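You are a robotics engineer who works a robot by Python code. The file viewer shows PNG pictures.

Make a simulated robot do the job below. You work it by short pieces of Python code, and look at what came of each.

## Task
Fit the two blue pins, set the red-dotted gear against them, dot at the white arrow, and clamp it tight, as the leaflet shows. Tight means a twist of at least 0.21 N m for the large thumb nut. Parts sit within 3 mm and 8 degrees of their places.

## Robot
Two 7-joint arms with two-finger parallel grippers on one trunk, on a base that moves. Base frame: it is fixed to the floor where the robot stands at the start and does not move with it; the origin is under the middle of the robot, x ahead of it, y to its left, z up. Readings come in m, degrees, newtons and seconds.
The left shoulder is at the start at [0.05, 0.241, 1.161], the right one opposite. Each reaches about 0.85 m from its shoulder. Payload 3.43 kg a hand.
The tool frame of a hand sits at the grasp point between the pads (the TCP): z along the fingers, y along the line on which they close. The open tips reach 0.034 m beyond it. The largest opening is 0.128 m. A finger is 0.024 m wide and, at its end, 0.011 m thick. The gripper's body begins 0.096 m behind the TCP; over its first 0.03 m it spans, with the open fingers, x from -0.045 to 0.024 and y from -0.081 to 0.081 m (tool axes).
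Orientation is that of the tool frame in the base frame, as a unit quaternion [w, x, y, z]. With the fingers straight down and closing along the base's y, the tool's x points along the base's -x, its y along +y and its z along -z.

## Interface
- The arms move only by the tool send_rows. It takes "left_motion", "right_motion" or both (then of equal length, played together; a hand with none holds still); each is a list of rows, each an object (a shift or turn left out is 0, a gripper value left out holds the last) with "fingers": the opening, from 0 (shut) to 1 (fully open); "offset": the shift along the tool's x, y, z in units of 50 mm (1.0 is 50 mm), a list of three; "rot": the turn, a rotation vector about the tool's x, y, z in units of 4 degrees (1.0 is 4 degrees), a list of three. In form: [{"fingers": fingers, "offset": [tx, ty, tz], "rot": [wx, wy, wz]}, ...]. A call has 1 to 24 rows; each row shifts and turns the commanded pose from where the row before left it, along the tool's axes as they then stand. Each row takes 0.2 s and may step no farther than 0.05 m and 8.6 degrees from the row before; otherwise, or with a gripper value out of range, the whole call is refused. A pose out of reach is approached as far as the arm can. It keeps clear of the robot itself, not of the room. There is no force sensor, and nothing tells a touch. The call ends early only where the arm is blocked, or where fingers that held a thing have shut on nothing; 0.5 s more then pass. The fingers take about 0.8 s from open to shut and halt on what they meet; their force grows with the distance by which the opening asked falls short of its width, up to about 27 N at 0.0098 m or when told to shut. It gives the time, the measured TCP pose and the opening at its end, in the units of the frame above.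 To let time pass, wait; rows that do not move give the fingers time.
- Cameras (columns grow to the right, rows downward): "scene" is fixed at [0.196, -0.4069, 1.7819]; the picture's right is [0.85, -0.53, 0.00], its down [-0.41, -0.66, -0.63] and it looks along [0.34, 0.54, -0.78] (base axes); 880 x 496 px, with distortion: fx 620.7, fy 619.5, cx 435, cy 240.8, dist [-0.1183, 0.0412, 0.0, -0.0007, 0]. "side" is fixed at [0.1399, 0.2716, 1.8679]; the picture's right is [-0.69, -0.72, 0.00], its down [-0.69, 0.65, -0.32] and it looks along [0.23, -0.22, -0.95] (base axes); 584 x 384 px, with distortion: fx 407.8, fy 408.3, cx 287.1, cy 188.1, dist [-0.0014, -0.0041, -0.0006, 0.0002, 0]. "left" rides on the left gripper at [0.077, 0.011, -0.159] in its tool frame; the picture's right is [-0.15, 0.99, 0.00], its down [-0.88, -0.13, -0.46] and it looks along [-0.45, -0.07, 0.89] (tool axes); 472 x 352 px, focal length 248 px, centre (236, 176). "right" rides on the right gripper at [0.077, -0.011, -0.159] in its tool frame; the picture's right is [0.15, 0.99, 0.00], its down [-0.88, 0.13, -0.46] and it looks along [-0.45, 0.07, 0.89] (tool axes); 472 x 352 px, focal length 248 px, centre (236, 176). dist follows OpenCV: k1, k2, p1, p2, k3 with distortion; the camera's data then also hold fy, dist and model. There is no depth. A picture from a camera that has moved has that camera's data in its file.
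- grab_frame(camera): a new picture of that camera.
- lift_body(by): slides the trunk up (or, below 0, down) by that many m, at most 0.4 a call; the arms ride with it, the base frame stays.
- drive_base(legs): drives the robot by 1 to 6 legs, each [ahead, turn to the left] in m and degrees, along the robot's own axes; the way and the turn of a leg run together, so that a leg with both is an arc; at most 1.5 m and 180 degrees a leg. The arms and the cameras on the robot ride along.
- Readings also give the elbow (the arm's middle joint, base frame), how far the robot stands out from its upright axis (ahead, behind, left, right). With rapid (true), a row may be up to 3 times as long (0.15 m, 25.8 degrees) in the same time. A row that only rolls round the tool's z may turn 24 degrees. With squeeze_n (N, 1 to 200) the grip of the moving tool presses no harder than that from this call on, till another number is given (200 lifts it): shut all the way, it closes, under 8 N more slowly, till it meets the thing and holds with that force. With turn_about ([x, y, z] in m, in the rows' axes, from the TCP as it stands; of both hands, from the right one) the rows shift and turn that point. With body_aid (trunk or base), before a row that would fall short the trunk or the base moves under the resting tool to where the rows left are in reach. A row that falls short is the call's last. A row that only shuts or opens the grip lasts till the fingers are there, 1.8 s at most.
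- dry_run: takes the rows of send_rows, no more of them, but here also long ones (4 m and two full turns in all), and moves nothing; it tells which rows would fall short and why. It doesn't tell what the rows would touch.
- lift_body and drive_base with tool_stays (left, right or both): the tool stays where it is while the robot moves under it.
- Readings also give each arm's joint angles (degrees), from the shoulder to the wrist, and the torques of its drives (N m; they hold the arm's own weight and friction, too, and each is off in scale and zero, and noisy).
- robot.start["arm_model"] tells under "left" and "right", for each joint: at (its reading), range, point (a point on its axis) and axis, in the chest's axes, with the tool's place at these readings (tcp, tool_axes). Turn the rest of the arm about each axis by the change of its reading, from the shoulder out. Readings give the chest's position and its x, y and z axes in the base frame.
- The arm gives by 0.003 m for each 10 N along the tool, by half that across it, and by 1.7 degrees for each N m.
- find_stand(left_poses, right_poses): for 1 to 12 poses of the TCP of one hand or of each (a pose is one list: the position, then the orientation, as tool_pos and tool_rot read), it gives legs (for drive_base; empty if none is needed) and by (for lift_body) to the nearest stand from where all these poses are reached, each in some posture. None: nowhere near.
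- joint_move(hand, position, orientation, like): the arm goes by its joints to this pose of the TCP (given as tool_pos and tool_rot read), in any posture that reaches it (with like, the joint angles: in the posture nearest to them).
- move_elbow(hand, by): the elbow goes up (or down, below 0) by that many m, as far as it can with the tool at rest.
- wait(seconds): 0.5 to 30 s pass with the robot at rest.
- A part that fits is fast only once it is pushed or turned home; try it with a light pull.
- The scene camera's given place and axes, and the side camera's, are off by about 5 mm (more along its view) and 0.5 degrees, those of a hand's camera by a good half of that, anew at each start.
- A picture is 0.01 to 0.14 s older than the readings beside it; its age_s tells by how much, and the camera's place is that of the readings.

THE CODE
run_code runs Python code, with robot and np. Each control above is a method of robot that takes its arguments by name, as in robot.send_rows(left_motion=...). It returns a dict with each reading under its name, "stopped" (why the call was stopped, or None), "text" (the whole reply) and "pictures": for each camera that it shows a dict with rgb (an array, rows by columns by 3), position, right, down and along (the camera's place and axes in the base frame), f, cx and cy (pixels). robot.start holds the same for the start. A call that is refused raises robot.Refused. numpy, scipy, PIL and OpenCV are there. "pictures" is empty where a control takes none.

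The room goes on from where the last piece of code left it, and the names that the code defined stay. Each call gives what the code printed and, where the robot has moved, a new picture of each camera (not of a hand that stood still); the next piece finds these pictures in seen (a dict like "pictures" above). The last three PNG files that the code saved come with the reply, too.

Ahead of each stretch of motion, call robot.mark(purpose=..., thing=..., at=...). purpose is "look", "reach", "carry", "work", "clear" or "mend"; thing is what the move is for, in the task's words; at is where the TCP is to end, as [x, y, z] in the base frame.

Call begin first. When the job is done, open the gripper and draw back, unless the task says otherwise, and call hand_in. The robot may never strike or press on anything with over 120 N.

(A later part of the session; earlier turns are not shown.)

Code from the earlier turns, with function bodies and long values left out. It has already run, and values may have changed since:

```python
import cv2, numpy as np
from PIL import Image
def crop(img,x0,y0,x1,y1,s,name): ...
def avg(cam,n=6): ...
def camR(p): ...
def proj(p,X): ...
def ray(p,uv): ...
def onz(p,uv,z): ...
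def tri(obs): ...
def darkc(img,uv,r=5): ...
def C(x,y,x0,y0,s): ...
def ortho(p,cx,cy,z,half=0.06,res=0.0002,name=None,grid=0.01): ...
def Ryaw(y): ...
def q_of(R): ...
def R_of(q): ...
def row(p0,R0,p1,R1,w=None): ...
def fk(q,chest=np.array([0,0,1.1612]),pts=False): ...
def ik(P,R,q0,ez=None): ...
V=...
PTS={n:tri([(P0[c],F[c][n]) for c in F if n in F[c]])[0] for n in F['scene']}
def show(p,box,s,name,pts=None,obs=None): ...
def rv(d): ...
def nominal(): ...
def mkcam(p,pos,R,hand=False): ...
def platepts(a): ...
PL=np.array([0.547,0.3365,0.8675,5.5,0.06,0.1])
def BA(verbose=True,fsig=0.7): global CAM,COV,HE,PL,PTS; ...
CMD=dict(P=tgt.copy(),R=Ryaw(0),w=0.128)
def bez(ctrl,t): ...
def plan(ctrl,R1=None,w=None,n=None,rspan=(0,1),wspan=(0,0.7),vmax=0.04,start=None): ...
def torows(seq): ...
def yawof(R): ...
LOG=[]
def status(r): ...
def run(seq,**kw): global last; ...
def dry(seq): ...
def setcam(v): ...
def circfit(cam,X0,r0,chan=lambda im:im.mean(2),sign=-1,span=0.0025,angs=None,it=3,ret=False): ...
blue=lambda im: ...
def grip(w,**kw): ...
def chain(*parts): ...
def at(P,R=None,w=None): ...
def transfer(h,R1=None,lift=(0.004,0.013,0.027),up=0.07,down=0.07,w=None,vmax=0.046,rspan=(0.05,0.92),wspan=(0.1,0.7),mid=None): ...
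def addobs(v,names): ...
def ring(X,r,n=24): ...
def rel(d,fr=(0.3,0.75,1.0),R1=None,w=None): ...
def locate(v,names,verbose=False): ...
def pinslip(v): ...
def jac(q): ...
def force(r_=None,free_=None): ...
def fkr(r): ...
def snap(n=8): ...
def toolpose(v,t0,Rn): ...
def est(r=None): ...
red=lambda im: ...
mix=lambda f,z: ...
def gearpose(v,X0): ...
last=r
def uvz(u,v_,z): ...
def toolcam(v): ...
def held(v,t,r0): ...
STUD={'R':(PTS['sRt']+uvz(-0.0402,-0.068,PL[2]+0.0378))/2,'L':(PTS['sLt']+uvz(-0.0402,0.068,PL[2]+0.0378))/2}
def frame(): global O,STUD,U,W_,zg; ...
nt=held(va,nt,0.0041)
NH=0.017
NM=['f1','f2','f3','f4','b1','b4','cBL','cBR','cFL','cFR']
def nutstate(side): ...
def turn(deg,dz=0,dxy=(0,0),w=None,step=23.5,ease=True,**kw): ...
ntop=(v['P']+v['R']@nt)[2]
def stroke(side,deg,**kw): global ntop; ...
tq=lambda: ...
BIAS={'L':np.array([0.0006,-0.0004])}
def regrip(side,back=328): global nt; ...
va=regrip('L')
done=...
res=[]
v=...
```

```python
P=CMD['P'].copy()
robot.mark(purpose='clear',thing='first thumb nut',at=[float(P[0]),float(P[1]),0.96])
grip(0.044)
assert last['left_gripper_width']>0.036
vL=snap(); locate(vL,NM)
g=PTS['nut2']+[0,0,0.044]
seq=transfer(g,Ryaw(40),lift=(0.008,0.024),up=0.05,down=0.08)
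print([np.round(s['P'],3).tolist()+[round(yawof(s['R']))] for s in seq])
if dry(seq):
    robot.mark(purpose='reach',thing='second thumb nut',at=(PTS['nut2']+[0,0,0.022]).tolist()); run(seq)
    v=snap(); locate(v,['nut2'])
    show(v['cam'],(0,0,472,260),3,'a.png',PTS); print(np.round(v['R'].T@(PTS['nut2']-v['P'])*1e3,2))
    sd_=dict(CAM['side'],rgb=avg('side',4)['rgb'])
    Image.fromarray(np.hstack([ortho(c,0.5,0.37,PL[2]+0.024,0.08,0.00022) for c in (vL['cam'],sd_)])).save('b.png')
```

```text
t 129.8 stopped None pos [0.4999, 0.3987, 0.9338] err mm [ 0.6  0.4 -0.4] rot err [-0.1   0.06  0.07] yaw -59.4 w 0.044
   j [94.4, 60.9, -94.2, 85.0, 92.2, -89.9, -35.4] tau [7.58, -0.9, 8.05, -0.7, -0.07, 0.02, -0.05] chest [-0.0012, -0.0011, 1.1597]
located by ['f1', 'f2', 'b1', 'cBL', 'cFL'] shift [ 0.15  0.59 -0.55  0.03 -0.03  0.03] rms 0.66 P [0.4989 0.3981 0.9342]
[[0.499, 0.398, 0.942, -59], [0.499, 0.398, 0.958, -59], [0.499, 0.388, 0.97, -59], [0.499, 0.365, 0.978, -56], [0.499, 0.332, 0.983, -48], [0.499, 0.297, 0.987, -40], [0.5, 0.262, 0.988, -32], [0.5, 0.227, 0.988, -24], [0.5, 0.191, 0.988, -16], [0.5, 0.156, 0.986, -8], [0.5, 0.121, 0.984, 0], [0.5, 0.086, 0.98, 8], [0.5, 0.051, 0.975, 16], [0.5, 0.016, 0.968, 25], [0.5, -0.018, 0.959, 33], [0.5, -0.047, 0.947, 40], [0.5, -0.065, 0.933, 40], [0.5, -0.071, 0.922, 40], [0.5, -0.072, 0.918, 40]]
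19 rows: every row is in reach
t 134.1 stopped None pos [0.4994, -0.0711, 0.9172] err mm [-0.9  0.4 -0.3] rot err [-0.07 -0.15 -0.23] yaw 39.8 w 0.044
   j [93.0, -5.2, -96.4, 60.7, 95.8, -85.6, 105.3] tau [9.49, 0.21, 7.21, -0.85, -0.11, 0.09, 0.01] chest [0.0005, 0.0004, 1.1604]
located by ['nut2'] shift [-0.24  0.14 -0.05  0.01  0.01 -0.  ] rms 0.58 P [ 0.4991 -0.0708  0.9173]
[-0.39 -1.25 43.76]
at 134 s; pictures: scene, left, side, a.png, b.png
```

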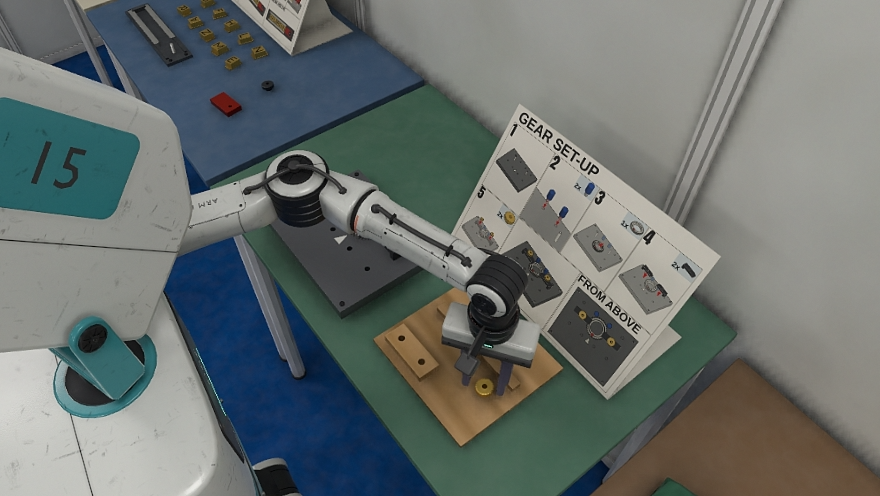

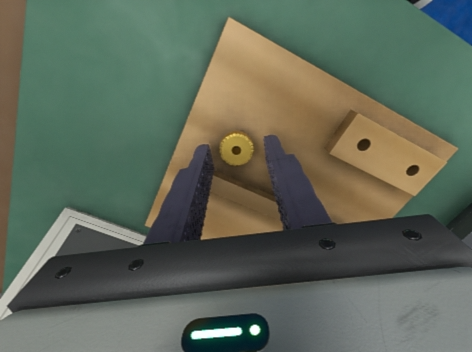

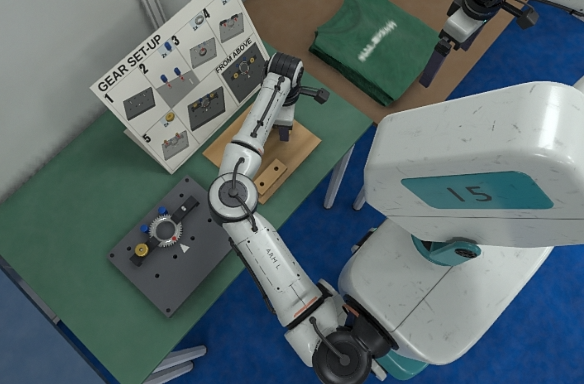

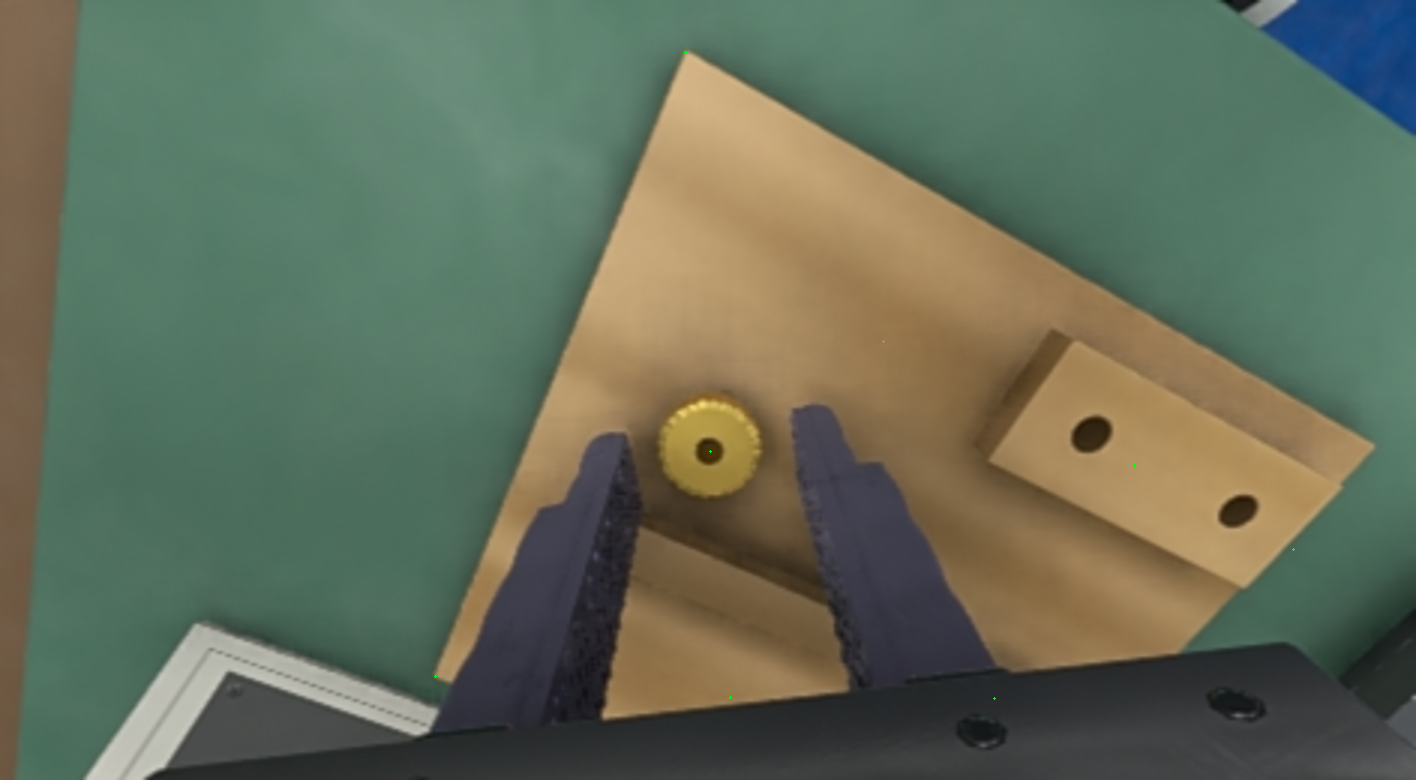

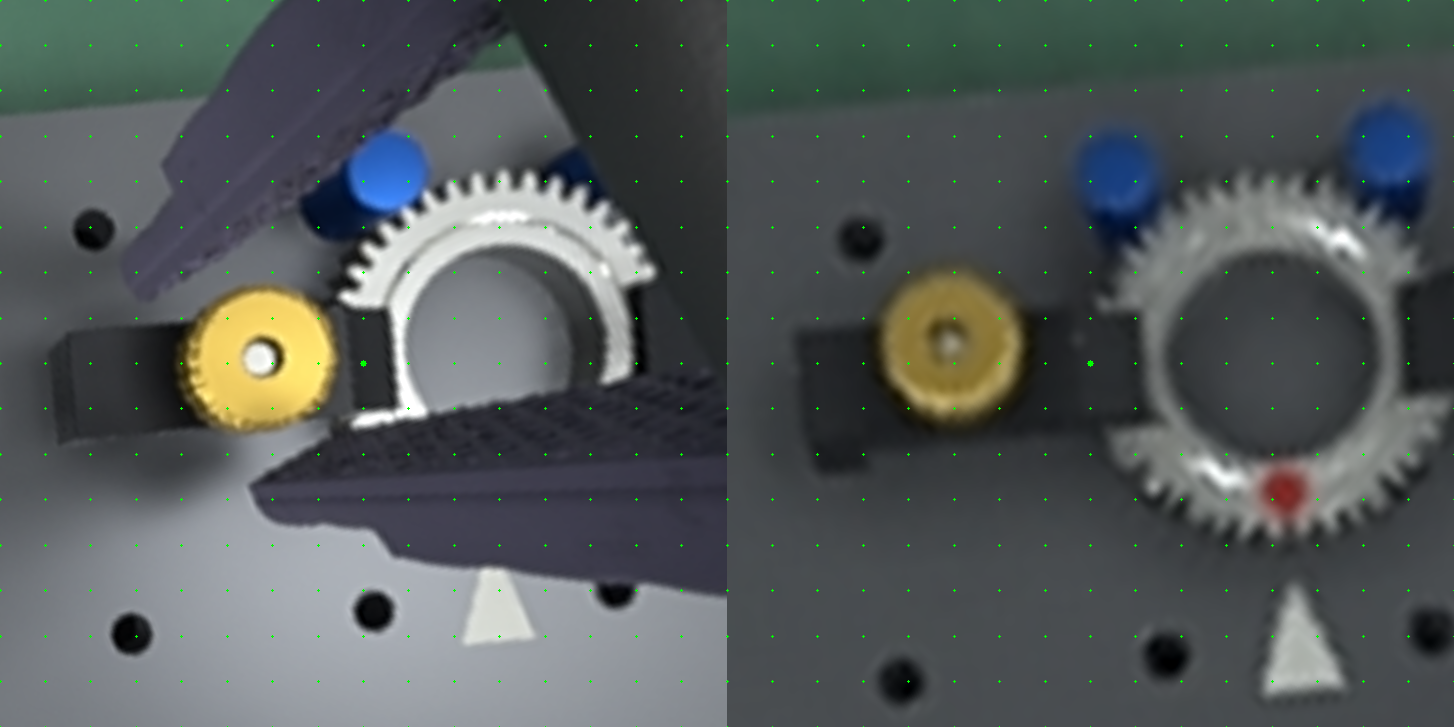

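```python
v=V[-1]; d=PTS['nut2']+[0,0,0.0212]-v['P']; P=CMD['P'].copy(); d[:2]*=0.7
run([at(P+d*f) for f in (0.25,0.6,0.88,1)])
v=snap(); locate(v,['nut2']); nt=held(v,v['R'].T@(PTS['nut2']-v['P']),0.0041)
assert np.abs(nt[:2]).max()<0.002
grip(0.0); va=snap(); setcam(va)
assert 0.025<last['left_gripper_width']<0.033
nt=held(va,nt,0.0041)
R1=Ryaw(119)
h=STUD['R']+[0,0,0.005]-R1@(nt+[0,0,NH])
seq=transfer(h,R1,up=0.085,down=0.055,rspan=(0.0,0.97))
print([np.round(s['P'],3).tolist()+[round(yawof(s['R']))] for s in seq])
if dry(seq):
    robot.mark(purpose='carry',thing='second thumb nut',at=(h-[0,0,0.014]).tolist()); run(seq)
    v,d=nutstate('R')
    show(v['cam'],(0,0,472,260),3,'a.png',PTS)
    Image.fromarray(np.hstack([ortho(toolcam(x),0,0,-nt[2],0.03,0.0001) for x in (va,v)])).save('b.png')
```

```text
t 135.2 stopped None pos [0.4996, -0.0719, 0.8946] err mm [-1.6  0.1 -0.4] rot err [-0.07 -0.15 -0.23] yaw 39.8 w 0.044
   j [90.7, -5.5, -97.3, 60.1, 94.3, -83.8, 105.1] tau [9.87, 0.4, 6.84, -0.9, -0.12, 0.08, 0.0] chest [0.0005, 0.0003, 1.1604]
located by ['nut2'] shift [-0.07  0.06 -0.01  0.    0.    0.  ] rms 0.17 P [ 0.4994 -0.0717  0.8952]
held hole [-0.81 -0.49 21.73] r 4.13 e 0.05
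t 136.5 stopped None pos [0.4996, -0.0717, 0.8946] err mm [-1.6  0.3 -0.4] rot err [-0.07 -0.15 -0.23] yaw 39.8 w 0.029
   j [90.7, -5.5, -97.3, 60.1, 94.3, -83.9, 105.1] tau [9.69, -0.27, 7.03, -0.96, -0.09, 0.05, -0.02] chest [0.0005, 0.0003, 1.1604]
held hole [-0.7   0.08 21.73] r 4.13 e 0.06
[[0.501, -0.072, 0.899, 40], [0.501, -0.072, 0.908, 40], [0.501, -0.072, 0.922, 40], [0.501, -0.068, 0.938, 44], [0.502, -0.05, 0.956, 49], [0.503, -0.019, 0.971, 57], [0.504, 0.017, 0.981, 65], [0.505, 0.053, 0.987, 73], [0.506, 0.09, 0.99, 81], [0.508, 0.126, 0.991, 89], [0.509, 0.163, 0.99, 97], [0.51, 0.2, 0.986, 105], [0.511, 0.232, 0.978, 112], [0.512, 0.253, 0.969, 117], [0.512, 0.262, 0.958, 119], [0.512, 0.263, 0.954, 119]]
16 rows: every row is in reach
t 140.1 stopped None pos [0.5098, 0.2636, 0.9513] err mm [-2.1  1.1 -2.4] rot err [ 0.45 -0.13 -0.18] yaw 118.8 w 0.029
   j [100.1, 46.2, -99.7, 89.8, 96.6, -87.8, 161.8] tau [9.05, -0.66, 8.56, -0.95, -0.11, 0.01, -0.04] chest [-0.0013, 0.0009, 1.1617]
located by ['f2', 'f4', 'b4', 'cBR'] shift [ 0.15 -0.38 -0.12 -0.03 -0.01  0.02] rms 0.3 P [0.509  0.2633 0.9519]
held hole [-0.66  0.07 21.73] r 4.11 e 0.04
   diff [ 2.75 -1.02 -3.23] cmd-P [ 2.84 -0.76  1.77]
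at 140 s; pictures: scene, left, side, a.png, b.png
```

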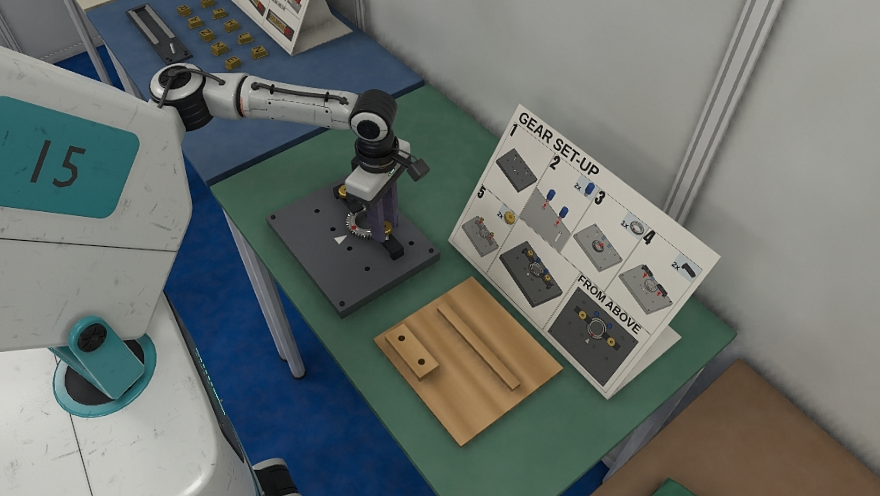

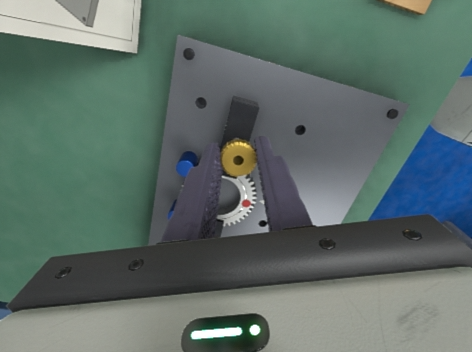

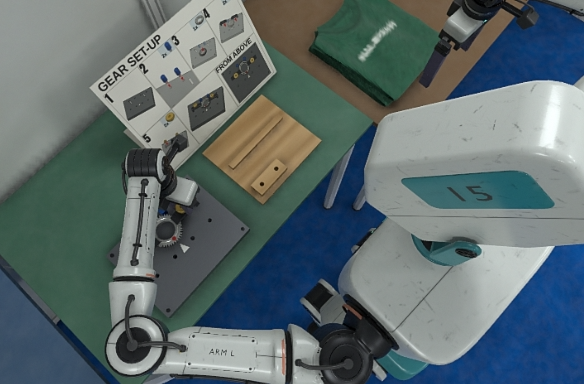

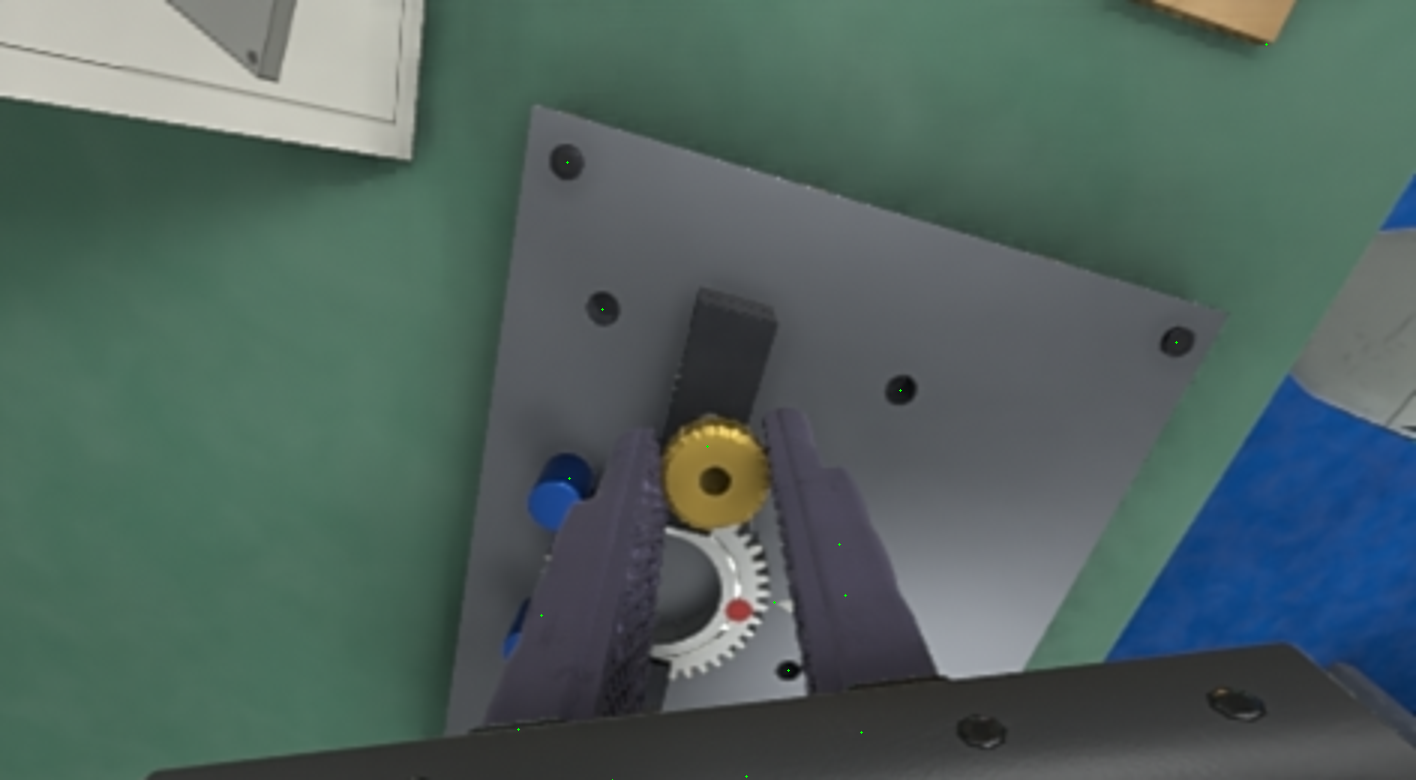

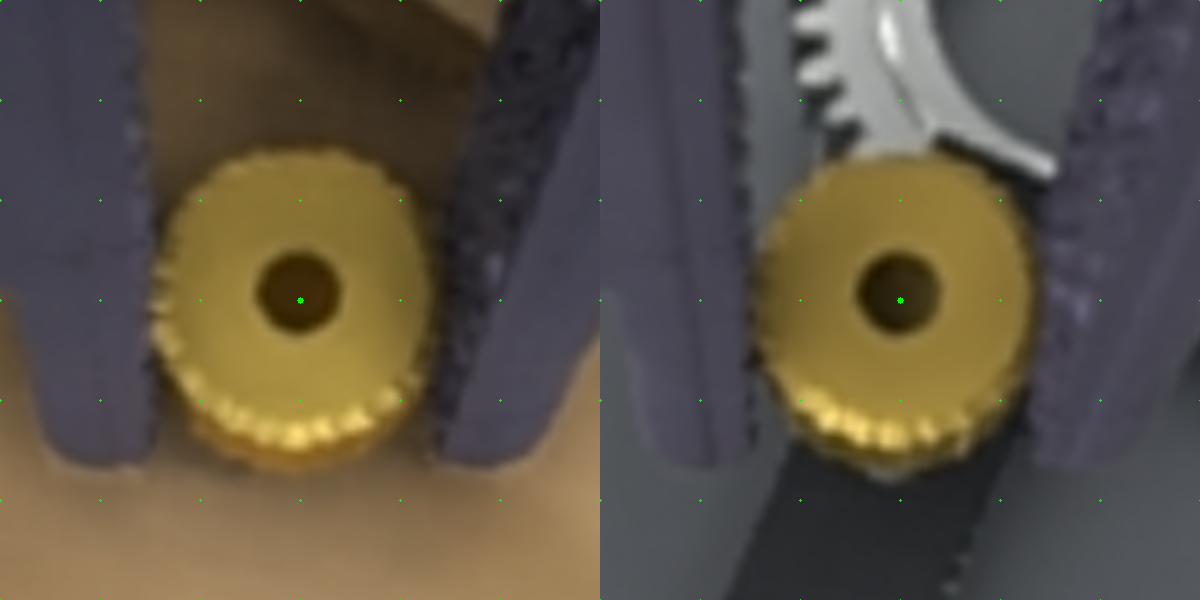

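```python
P=CMD['P'].copy(); c=np.r_[d[:2]*0.65,-0.0015]
run([at(P+c*0.7),at(P+c)])
v,d=nutstate('R'); free=np.mean([LOG[i][0]['left_joint torques'] for i in (-1,-2)],0)
if np.linalg.norm(d[:2])<0.0011:
    P=CMD['P'].copy(); c=d[:2]*0.7
    run([at(P+[*c,z]) for z in (d[2]*0.4,d[2]-0.0015,d[2]-0.0045)]); force()
    v,d=nutstate('R')
    if d[2]>0.003:
        P=CMD['P'].copy(); dz=-(0.0093-d[2])-0.003
        run([at(P+[0,0,dz*f]) for f in (0.4,0.75,1)]); force(); v,d=nutstate('R')
```

```text
t 140.9 stopped None pos [0.5129, 0.2628, 0.9508] err mm [-0.8  0.9 -1.4] rot err [-0.14  0.22 -0.08] yaw 118.9 w 0.029
   j [99.7, 45.8, -99.6, 88.7, 97.0, -87.7, 161.1] tau [8.64, -1.2, 8.39, -1.34, -0.11, 0.1, -0.06] chest [-0.0014, 0.0009, 1.1617]
located by ['f4', 'b4', 'cBR'] shift [ 0.33 -0.24  0.05 -0.02 -0.02  0.  ] rms 0.36 P [0.5117 0.2627 0.9508]
held hole [-0.65  0.07 21.73] r 4.16 e 0.04
   diff [ 0.27 -0.07 -2.13] cmd-P [ 1.94 -0.81  1.37]
t 142.0 stopped None pos [0.5143, 0.2616, 0.9455] err mm [ 0.4 -0.2 -0.1] rot err [-0.24  0.27 -0.08] yaw 118.9 w 0.029
   j [99.1, 45.6, -99.7, 88.3, 96.7, -87.2, 160.9] tau [8.76, -1.71, 8.88, -1.68, -0.36, 0.34, 0.03] chest [-0.0015, 0.0009, 1.1617]
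   F [-1.5  0.1  0.4]
located by ['f4', 'b4', 'cBR', 'cFR'] shift [-0.02  0.32 -0.09  0.03 -0.01 -0.02] rms 0.49 P [0.5128 0.2627 0.9456]
held hole [-0.67  0.1  21.73] r 4.12 e 0.04
   diff [-0.75 -0.15  3.09] cmd-P [ 1.05 -0.93 -0.04]
t 142.7 stopped None pos [0.5134, 0.2621, 0.9409] err mm [-0.5  0.3  4.6] rot err [ 0.02  0.26 -0.08] yaw 118.9 w 0.029
   j [98.5, 45.5, -99.8, 88.3, 96.3, -86.8, 161.0] tau [6.64, -1.65, 7.09, -0.63, -0.29, 0.93, 0.01] chest [-0.0005, -0.0007, 1.1611]
   F [-2.6  1.8  6.8]
located by ['f4', 'b4', 'cBR'] shift [-0.44  0.46  0.15  0.03  0.03  0.01] rms 0.32 P [0.5122 0.2622 0.9407]
held hole [-0.69  0.13 21.73] r 4.18 e 0.05
   diff [-0.04  0.25  7.94] cmd-P [ 1.7  -0.41 -4.4 ]
at 143 s; pictures: scene, left, side
```

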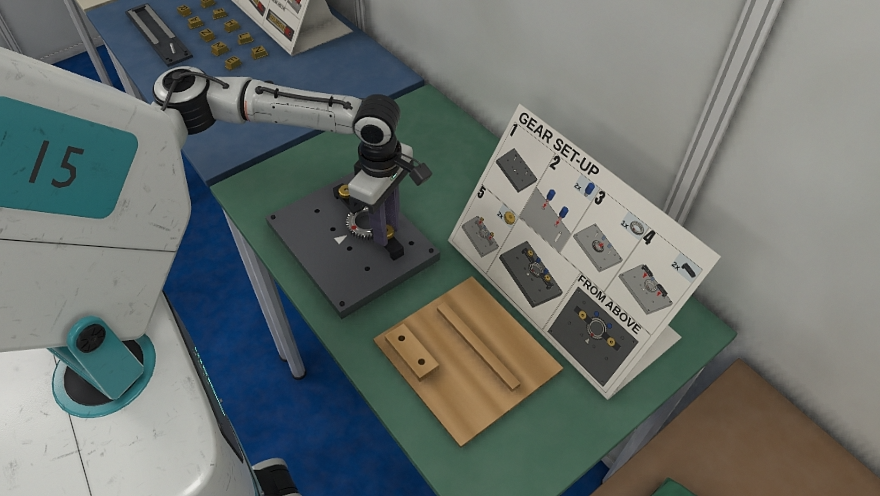

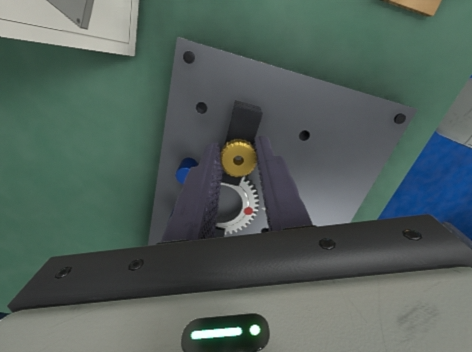

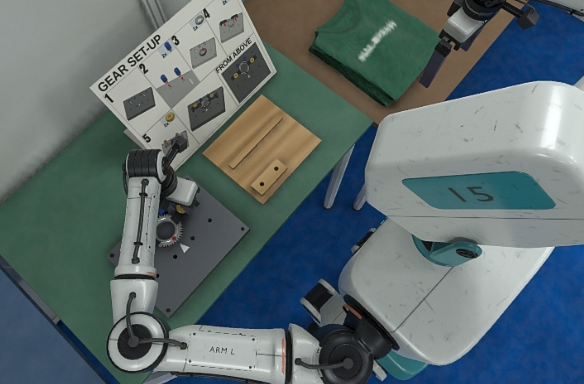

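```python
BIAS['R']=np.array([0.0007,-0.0004])
seq=turn(326,dz=0.0003); P=CMD['P'].copy()
for k,s in enumerate(seq):
    want=STUD['R'][:2]+BIAS['R']-(s['R']@nt)[:2]; f=min(1,(k+1)/2); s['P'][:2]=P[:2]+(want-P[:2])*f
if dry(seq):
    robot.mark(purpose='work',thing='second thumb nut',at=[float(STUD['R'][0]),float(STUD['R'][1]),0.934])
    run(seq); force(); v,d=nutstate('R')
    z0=v['P'][2]; P=CMD['P'].copy()
    if tq()<0.13:
        run([at([P[0],P[1],z]) for z in (z0,z0+0.003)]); force(); v,d=nutstate('R')
    ntop=(v['P']+v['R']@nt)[2]; print((ntop-PL[2])*1e3)
show(v['cam'],(0,0,472,260),3,'a.png',PTS)
```

```text
15 rows: every row is in reach
t 146.1 stopped None pos [0.513, 0.263, 0.9383] err mm [0.2 0.5 1.7] rot err [ 0.08 -0.14  0.07] yaw 153.1 w 0.029
   j [93.9, 46.2, -93.2, 88.9, 92.6, -89.6, -164.3] tau [7.26, -0.99, 6.96, -0.99, -0.3, 0.46, -0.05] chest [-0.0002, -0.0007, 1.161]
   F [-1.5  0.5  5. ]
located by ['f3', 'b1', 'b4', 'cBR'] shift [-0.4   0.21  0.13  0.03  0.02  0.12] rms 0.56 P [0.5122 0.2627 0.9393]
held hole [-0.8   0.09 21.73] r 4.07 e 0.04
   diff [-0.16  0.08  9.44] cmd-P [ 0.62 -0.26 -2.61]
t 146.6 stopped None pos [0.513, 0.263, 0.9383] err mm [ 0.2  0.5 -4. ] rot err [ 0.08 -0.14  0.07] yaw 153.1 w 0.029
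   j [94.0, 46.3, -93.1, 89.2, 92.6, -89.7, -164.1] tau [9.99, -0.81, 10.15, -0.22, 0.25, -0.02, 0.02] chest [0.0005, 0.0002, 1.1607]
   F [ 1.3  0.9 -4.1]
located by ['f3', 'b1', 'b4', 'cBR'] shift [-0.27  0.17  0.14  0.02  0.02  0.01] rms 0.33 P [0.5123 0.2627 0.9393]
held hole [-0.8   0.1  21.73] r 4.07 e 0.04
   diff [-0.21  0.04  9.36] cmd-P [ 0.56 -0.3   2.92]
45.32671552214851
at 147 s; pictures: scene, left, side, a.png
```

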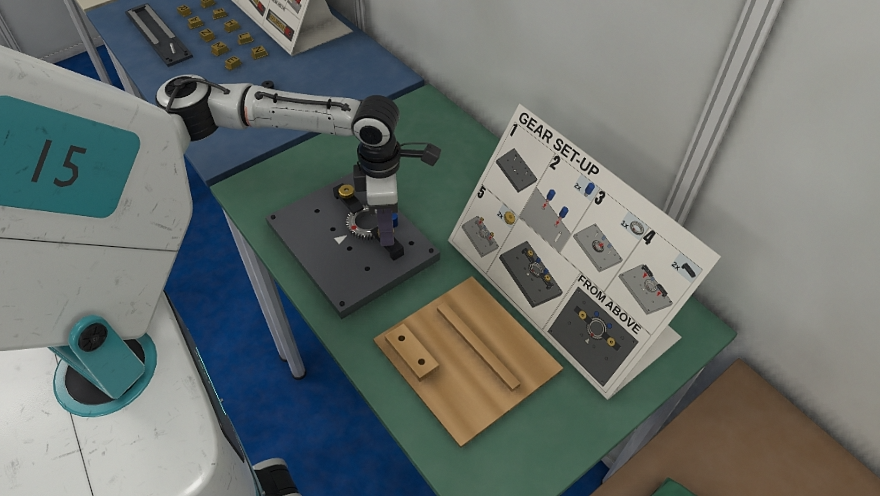

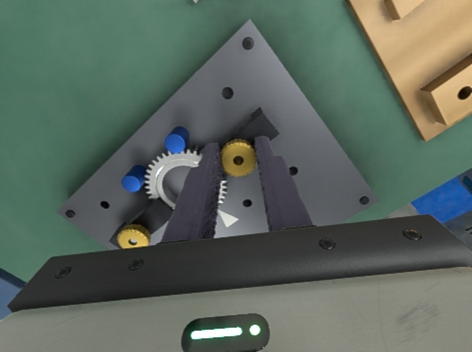

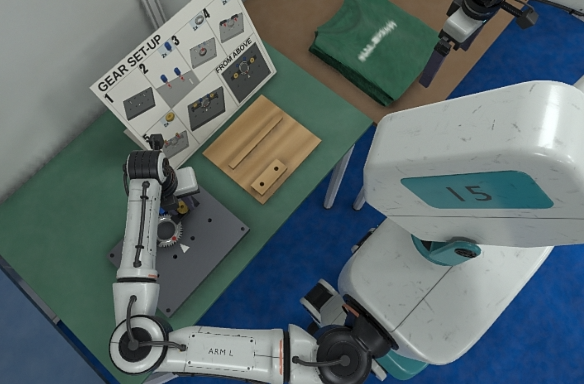

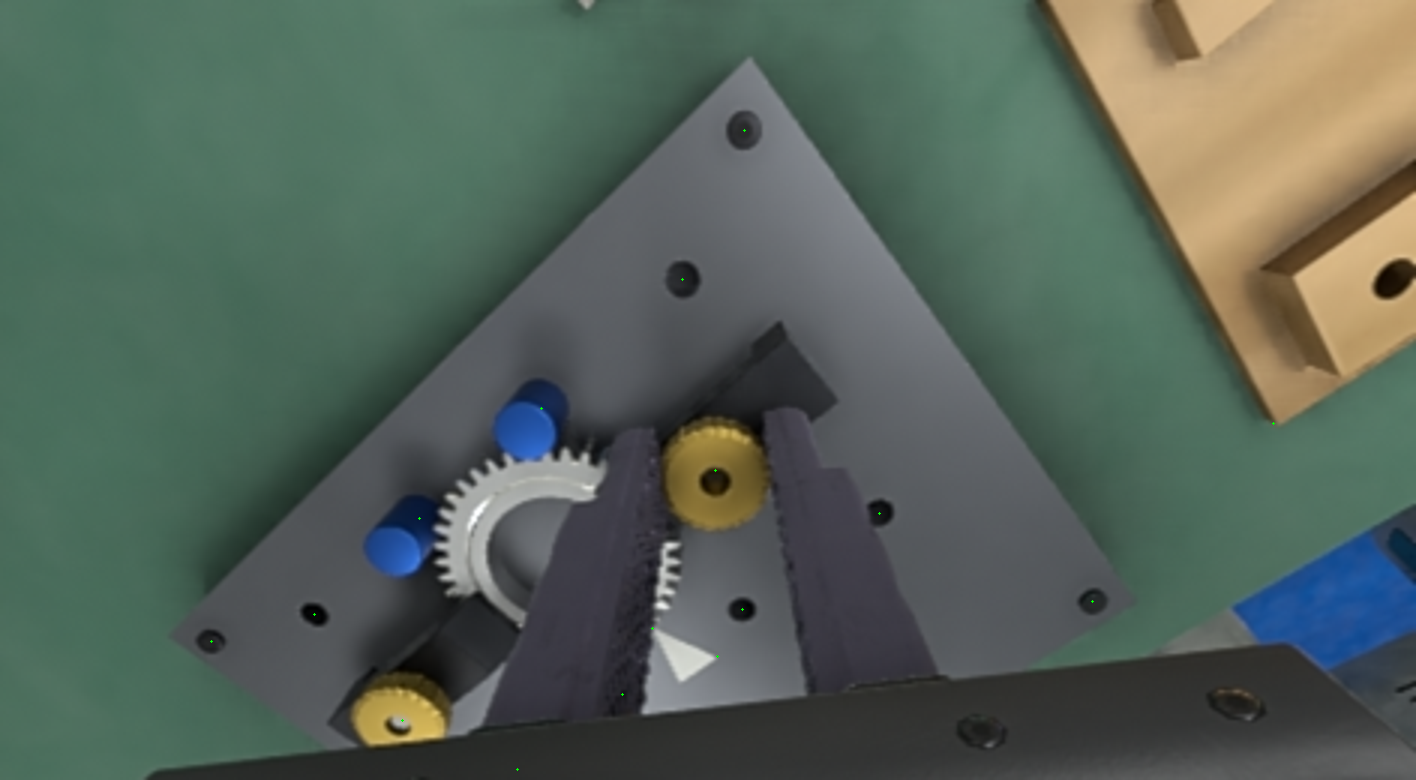

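```python
for k in range(3):
    va=regrip('R'); v=stroke('R',328); print('STROKE',k+2,'torque',round(tq(),2))
    if tq()>0.12 or last['stopped'] or abs(last['left_gripper_width']-va['w'])>0.0006: break
show(v['cam'],(0,0,472,260),3,'a.png',PTS)
Image.fromarray(np.hstack([ortho(toolcam(x),0,0,-nt[2],0.03,0.0001) for x in (va,v)])).save('b.png')
```

```text
t 147.5 stopped None pos [0.5117, 0.2618, 0.9384] err mm [-0.5 -0.9 -0.7] rot err [ 0.08 -0.14 -0.07] yaw 152.9 w 0.043
   j [93.8, 46.2, -93.1, 89.3, 92.5, -89.6, -164.0] tau [8.37, -0.37, 8.17, -0.75, -0.13, 0.04, -0.01] chest [-0.0, -0.0002, 1.1609]
t 151.0 stopped None pos [0.5116, 0.2632, 0.9369] err mm [-0.6  0.5 -2.2] rot err [ 0.21  0.14 -0.18] yaw 120.8 w 0.043
   j [98.8, 45.8, -100.5, 89.1, 96.2, -86.2, 163.3] tau [8.18, -1.42, 8.55, -1.14, -0.07, 0.0, -0.01] chest [-0.0, -0.0002, 1.1607]
located by ['f4', 'b4', 'cBR'] shift [ 0.27 -0.17  0.17 -0.02 -0.01  0.  ] rms 0.52 P [0.5113 0.2626 0.9377]
   nut in tool [-0.26 -0.42 20.13]
t 151.7 stopped None pos [0.512, 0.2633, 0.937] err mm [-0.2  0.6 -2.1] rot err [ 0.16  0.04 -0.18] yaw 120.8 w 0.0289
   j [98.8, 45.7, -100.5, 89.0, 96.1, -86.2, 163.4] tau [8.55, -1.39, 8.21, -0.8, 0.14, -0.05, -0.01] chest [0.0001, -0.0002, 1.1607]
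located by ['f4', 'b4', 'cBR'] shift [-0.43  0.33  0.25  0.01  0.03  0.02] rms 0.36 P [0.5117 0.2629 0.9378]
   nut in tool [-0.23  0.06 20.16] cmd-P [ 0.5  -0.15  1.34]
t 155.3 stopped None pos [0.5127, 0.2635, 0.937] err mm [ 0.5  0.8 -1. ] rot err [ 0.06 -0.25 -0.29] yaw 152.7 w 0.0289
   j [93.7, 46.5, -93.5, 89.3, 92.4, -89.0, -164.6] tau [8.35, -0.58, 8.82, -0.66, -0.03, 0.17, -0.09] chest [0.0, 0.0005, 1.162]
   F [-0.   0.5  0.3]
located by ['f3', 'f4', 'b1', 'b4', 'cBR'] shift [-0.48 -0.25  0.14  0.04  0.01  0.01] rms 0.61 P [0.5116 0.2631 0.9367]
held hole [-0.05  0.1  20.16] r 4.13 e 0.05
   diff [-0.06 -0.08 10.47] cmd-P [ 0.53 -0.4   1.3 ]
   nut top over plate 44.22 tau7 -0.09
STROKE 2 torque 0.07
t 156.6 stopped None pos [0.5127, 0.2633, 0.937] err mm [ 0.5  0.6 -1. ] rot err [ 0.06 -0.25 -0.29] yaw 152.7 w 0.043
   j [93.7, 46.5, -93.5, 89.3, 92.4, -89.0, -164.6] tau [8.58, -0.71, 8.46, -0.81, -0.08, 0.08, -0.01] chest [0.0, 0.0004, 1.162]
t 160.2 stopped None pos [0.5116, 0.2631, 0.9377] err mm [-0.6  0.4 -0.3] rot err [ 0.16  0.04 -0.18] yaw 120.8 w 0.043
   j [98.4, 45.9, -99.7, 89.1, 95.8, -86.6, 163.2] tau [8.53, -1.06, 8.47, -0.9, -0.07, 0.02, 0.0] chest [0.0013, 0.0007, 1.1607]
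located by ['f4', 'b4', 'cBR', 'cFR'] shift [-0.43  0.09 -0.11  0.02  0.01 -0.03] rms 0.51 P [0.5116 0.2632 0.938 ]
   nut in tool [ 0.12  0.16 21.54]
t 160.9 stopped None pos [0.5115, 0.2631, 0.9377] err mm [-0.7  0.4 -0.3] rot err [ 0.21  0.14 -0.08] yaw 120.9 w 0.0292
   j [98.4, 45.9, -99.7, 89.1, 95.8, -86.6, 163.4] tau [8.74, -1.14, 8.17, -1.18, -0.08, 0.0, -0.02] chest [0.0013, 0.0007, 1.1607]
located by ['f4', 'b4', 'cBR'] shift [-0.34  0.06 -0.01  0.    0.02 -0.  ] rms 0.28 P [0.5116 0.2632 0.9381]
   nut in tool [ 0.11  0.17 21.63] cmd-P [ 0.56 -0.51 -0.13]
t 164.4 stopped None pos [0.5118, 0.2627, 0.9366] err mm [-0.4 -0.  -0.3] rot err [ 0.    0.   -0.41] yaw 152.6 w 0.0292
   j [93.8, 46.3, -93.5, 89.0, 92.6, -89.4, -164.8] tau [7.82, -0.71, 7.79, -0.51, -0.12, 0.17, -0.06] chest [-0.0005, -0.0007, 1.1614]
   F [-0.2  0.4  2.4]
located by ['f3', 'f4', 'b1', 'b4', 'cBR'] shift [-0.1   0.75 -0.06  0.05  0.   -0.02] rms 0.54 P [0.5113 0.2632 0.9369]
held hole [ 0.41  0.12 21.63] r 4.15 e 0.05
   diff [ 0.19 -0.03 11.68] cmd-P [ 0.89 -0.54 -0.06]
   nut top over plate 43.01 tau7 -0.06
STROKE 3 torque 0.04
t 165.7 stopped None pos [0.5118, 0.2627, 0.9363] err mm [-0.4 -0.  -0.5] rot err [ 0.14  0.08 -0.07] yaw 152.9 w 0.043
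   j [93.8, 46.3, -93.5, 89.1, 92.6, -89.4, -164.3] tau [8.91, -0.91, 8.28, -0.82, -0.07, 0.02, -0.06] chest [-0.0003, -0.0006, 1.1614]
t 169.4 stopped None pos [0.5106, 0.2639, 0.935] err mm [-1.6  1.2 -1.8] rot err [-0.11 -0.2  -0.08] yaw 120.9 w 0.043
   j [98.4, 46.2, -100.3, 89.7, 95.8, -85.6, 163.7] tau [8.51, -0.84, 8.71, -1.0, -0.15, 0.17, 0.0] chest [-0.0003, -0.0006, 1.1615]
located by ['f4', 'b4', 'cBR'] shift [ 0.13  0.16  0.05  0.01 -0.01  0.01] rms 0.16 P [0.5103 0.2625 0.9354]
   nut in tool [ 0.03 -1.28 20.15]
t 170.1 stopped None pos [0.5126, 0.2623, 0.9354] err mm [ 0.4 -0.4 -1.4] rot err [-0.11 -0.2  -0.08] yaw 120.9 w 0.0291
   j [98.4, 46.2, -100.3, 89.6, 95.6, -85.6, 163.7] tau [8.08, -1.47, 7.99, -0.7, 0.43, -0.1, -0.05] chest [-0.0001, -0.0005, 1.1615]
located by ['f4', 'b4', 'cBR'] shift [-0.21  0.89  0.02  0.05  0.01  0.01] rms 0.44 P [0.5114 0.2631 0.9354]
   nut in tool [-1.000e-02  1.000e-02  2.013e+01] cmd-P [ 0.79 -0.38  1.37]
t 173.6 stopped None pos [0.5114, 0.2636, 0.9344] err mm [-0.8  0.9 -1.2] rot err [ 0.16  0.2  -0.54] yaw 152.5 w 0.0291
   j [93.1, 46.3, -93.0, 89.2, 92.1, -89.4, -164.7] tau [8.9, -2.25, 9.33, -0.33, 0.35, 0.09, -0.02] chest [0.0002, -0.0004, 1.1619]
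   F [ 1.1  1.6 -1.4]
located by ['f3', 'f4', 'b1', 'b4', 'cBR'] shift [ 0.24  0.42 -0.01  0.06 -0.04 -0.01] rms 0.57 P [0.5115 0.2631 0.9341]
held hole [ 0.29  0.1  20.13] r 4.21 e 0.08
   diff [ 0.08 -0.14 13.01] cmd-P [ 0.72 -0.42  1.56]
   nut top over plate 41.68 tau7 -0.02
STROKE 4 torque -0.0
at 174 s; pictures: scene, left, side, a.png, b.png
```

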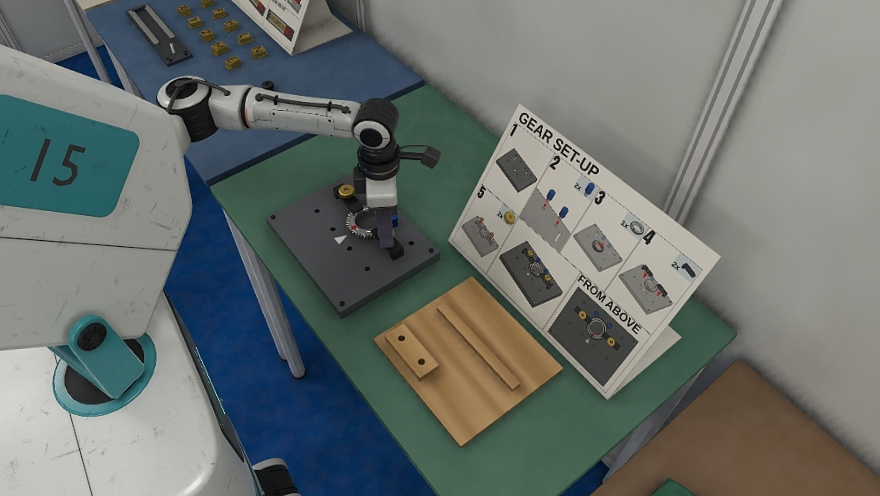

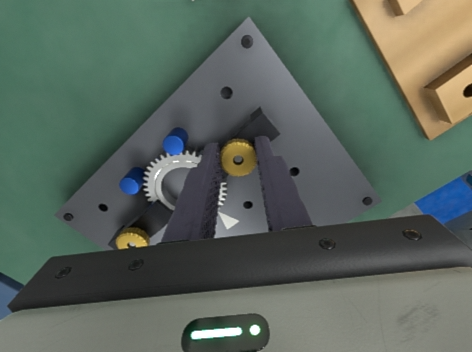

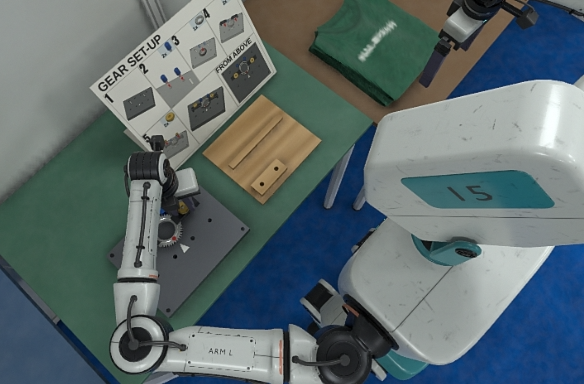

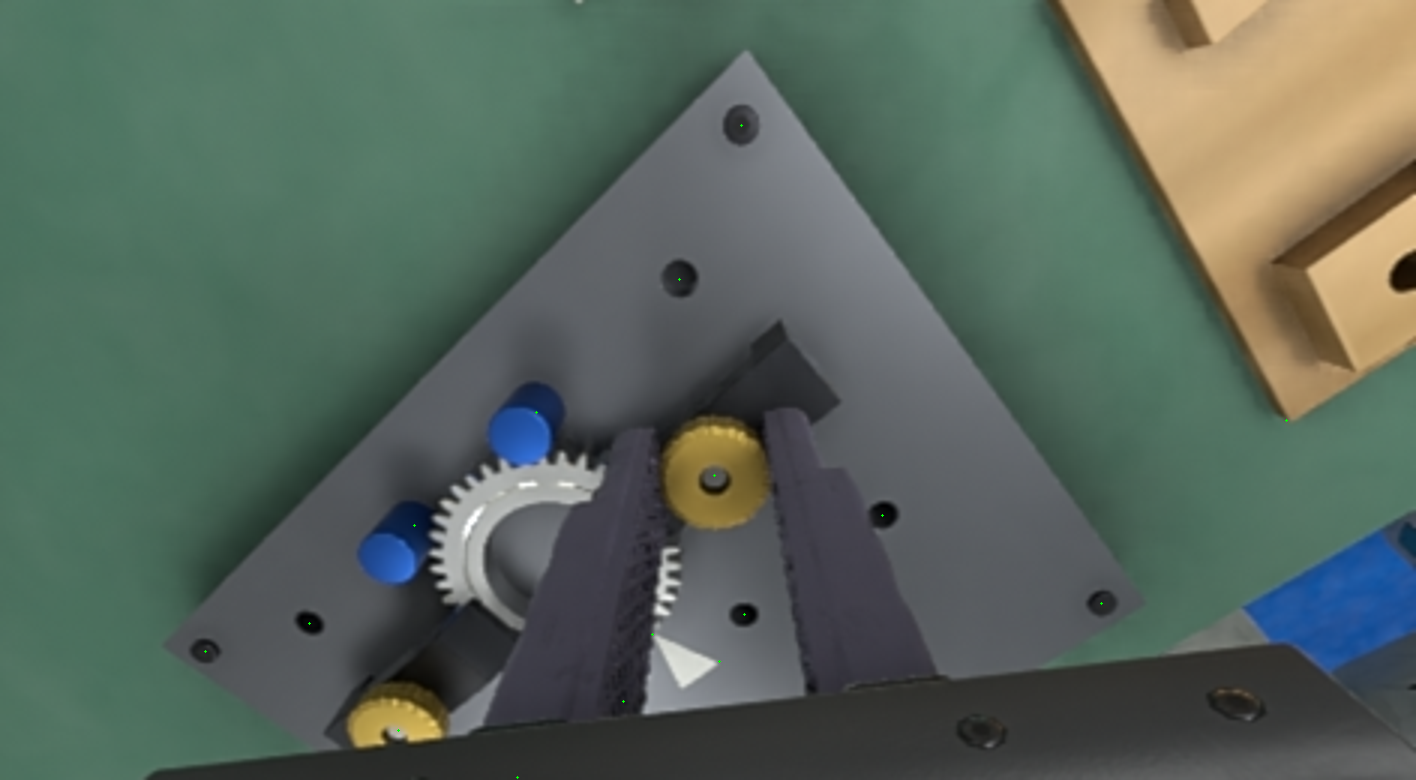

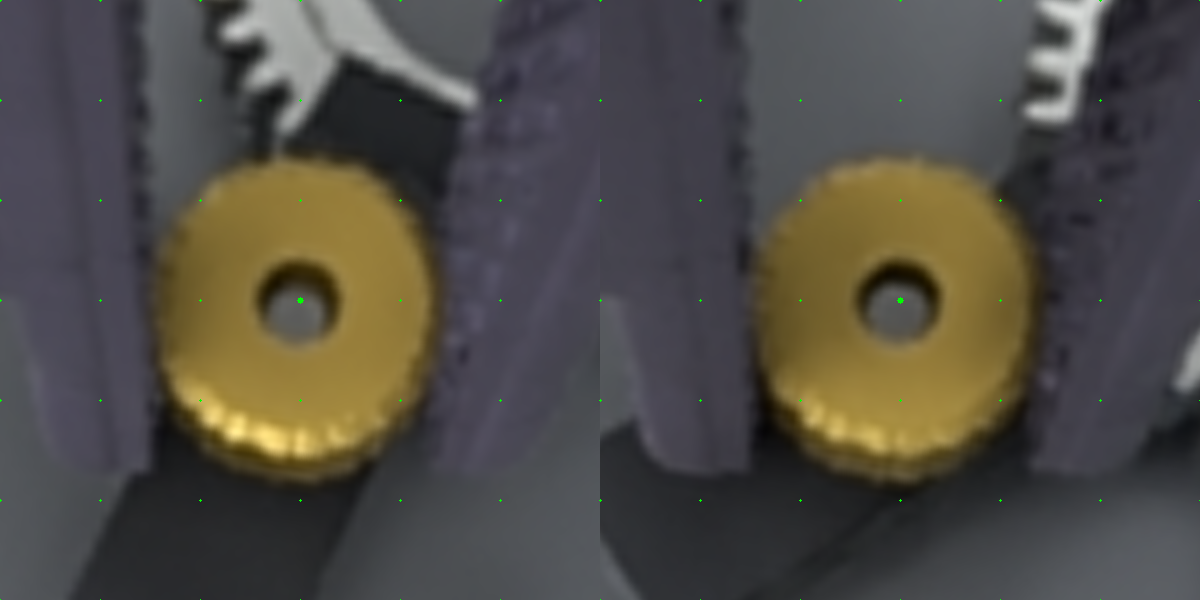

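```python
va=regrip('R'); done=0
for dg in (164,70,47,47):
    v=stroke('R',dg,ease=dg>100); done+=dg; print('DONE',done,'torque',round(tq(),2))
    if tq()>0.11 or abs(last['left_gripper_width']-va['w'])>0.00045: break
show(v['cam'],(0,0,472,260),3,'a.png',PTS)
Image.fromarray(np.hstack([ortho(toolcam(x),0,0,-nt[2],0.03,0.0001) for x in (va,v)])).save('b.png')
```

```text
t 174.7 stopped None pos [0.5127, 0.2622, 0.9343] err mm [ 0.5 -0.5 -1.2] rot err [ 0.    0.   -0.41] yaw 152.6 w 0.0428
   j [93.0, 46.2, -92.9, 89.1, 92.1, -89.4, -164.5] tau [8.5, -0.06, 8.36, -0.72, -0.07, 0.04, 0.01] chest [-0.0001, -0.0007, 1.1619]
t 178.1 stopped None pos [0.5123, 0.2638, 0.9343] err mm [ 0.1  1.1 -1.2] rot err [0.31 0.09 0.02] yaw 121.0 w 0.0428
   j [98.0, 45.9, -99.8, 89.0, 95.5, -86.2, 163.4] tau [8.38, -1.27, 8.34, -1.34, -0.08, -0.03, -0.02] chest [-0.0012, -0.0006, 1.1617]
located by ['f4', 'b4', 'cBR'] shift [ 0.35  0.78  0.07  0.05 -0.02 -0.03] rms 0.39 P [0.512  0.264  0.9352]
   nut in tool [ 0.54  0.99 21.21]
t 179.4 stopped None pos [0.512, 0.2629, 0.9338] err mm [-0.2  0.2 -1.7] rot err [0.11 0.2  0.02] yaw 121.0 w 0.0287
   j [97.8, 45.9, -99.8, 88.9, 95.6, -86.2, 163.3] tau [9.22, -0.19, 8.19, -1.56, -0.68, 0.03, 0.01] chest [-0.0012, -0.0009, 1.1618]
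located by ['f4', 'b4', 'cBR'] shift [ 0.15  0.58 -0.11  0.04 -0.02 -0.  ] rms 0.41 P [0.5114 0.2635 0.9345]
   nut in tool [ 0.48  0.1  20.49] cmd-P [ 0.8 -0.8  1. ]
t 181.4 stopped None pos [0.5117, 0.2632, 0.9333] err mm [-0.5  0.5 -1.6] rot err [ 0.06 -0.15  0.44] yaw -42.6 w 0.0286
   j [94.8, 46.3, -95.5, 89.2, 93.3, -87.9, 0.1] tau [8.2, -1.15, 8.91, 0.09, 0.2, 0.11, -0.25] chest [0.001, -0.0004, 1.1628]
   F [0.9 1.2 0.2]
located by ['f3', 'f4', 'cBR', 'cFR'] shift [-0.22  0.06 -0.15  0.02 -0.    0.04] rms 0.4 P [0.5118 0.2625 0.934 ]
held hole [ 1.21  0.13 20.49] r 4.46 e 0.12
   diff [-0.13  0.16 13.51] cmd-P [0.36 0.17 0.93]
   nut top over plate 41.18 tau7 -0.25
DONE 164 torque 0.23
at 181 s; pictures: scene, left, side, a.png, b.png
```

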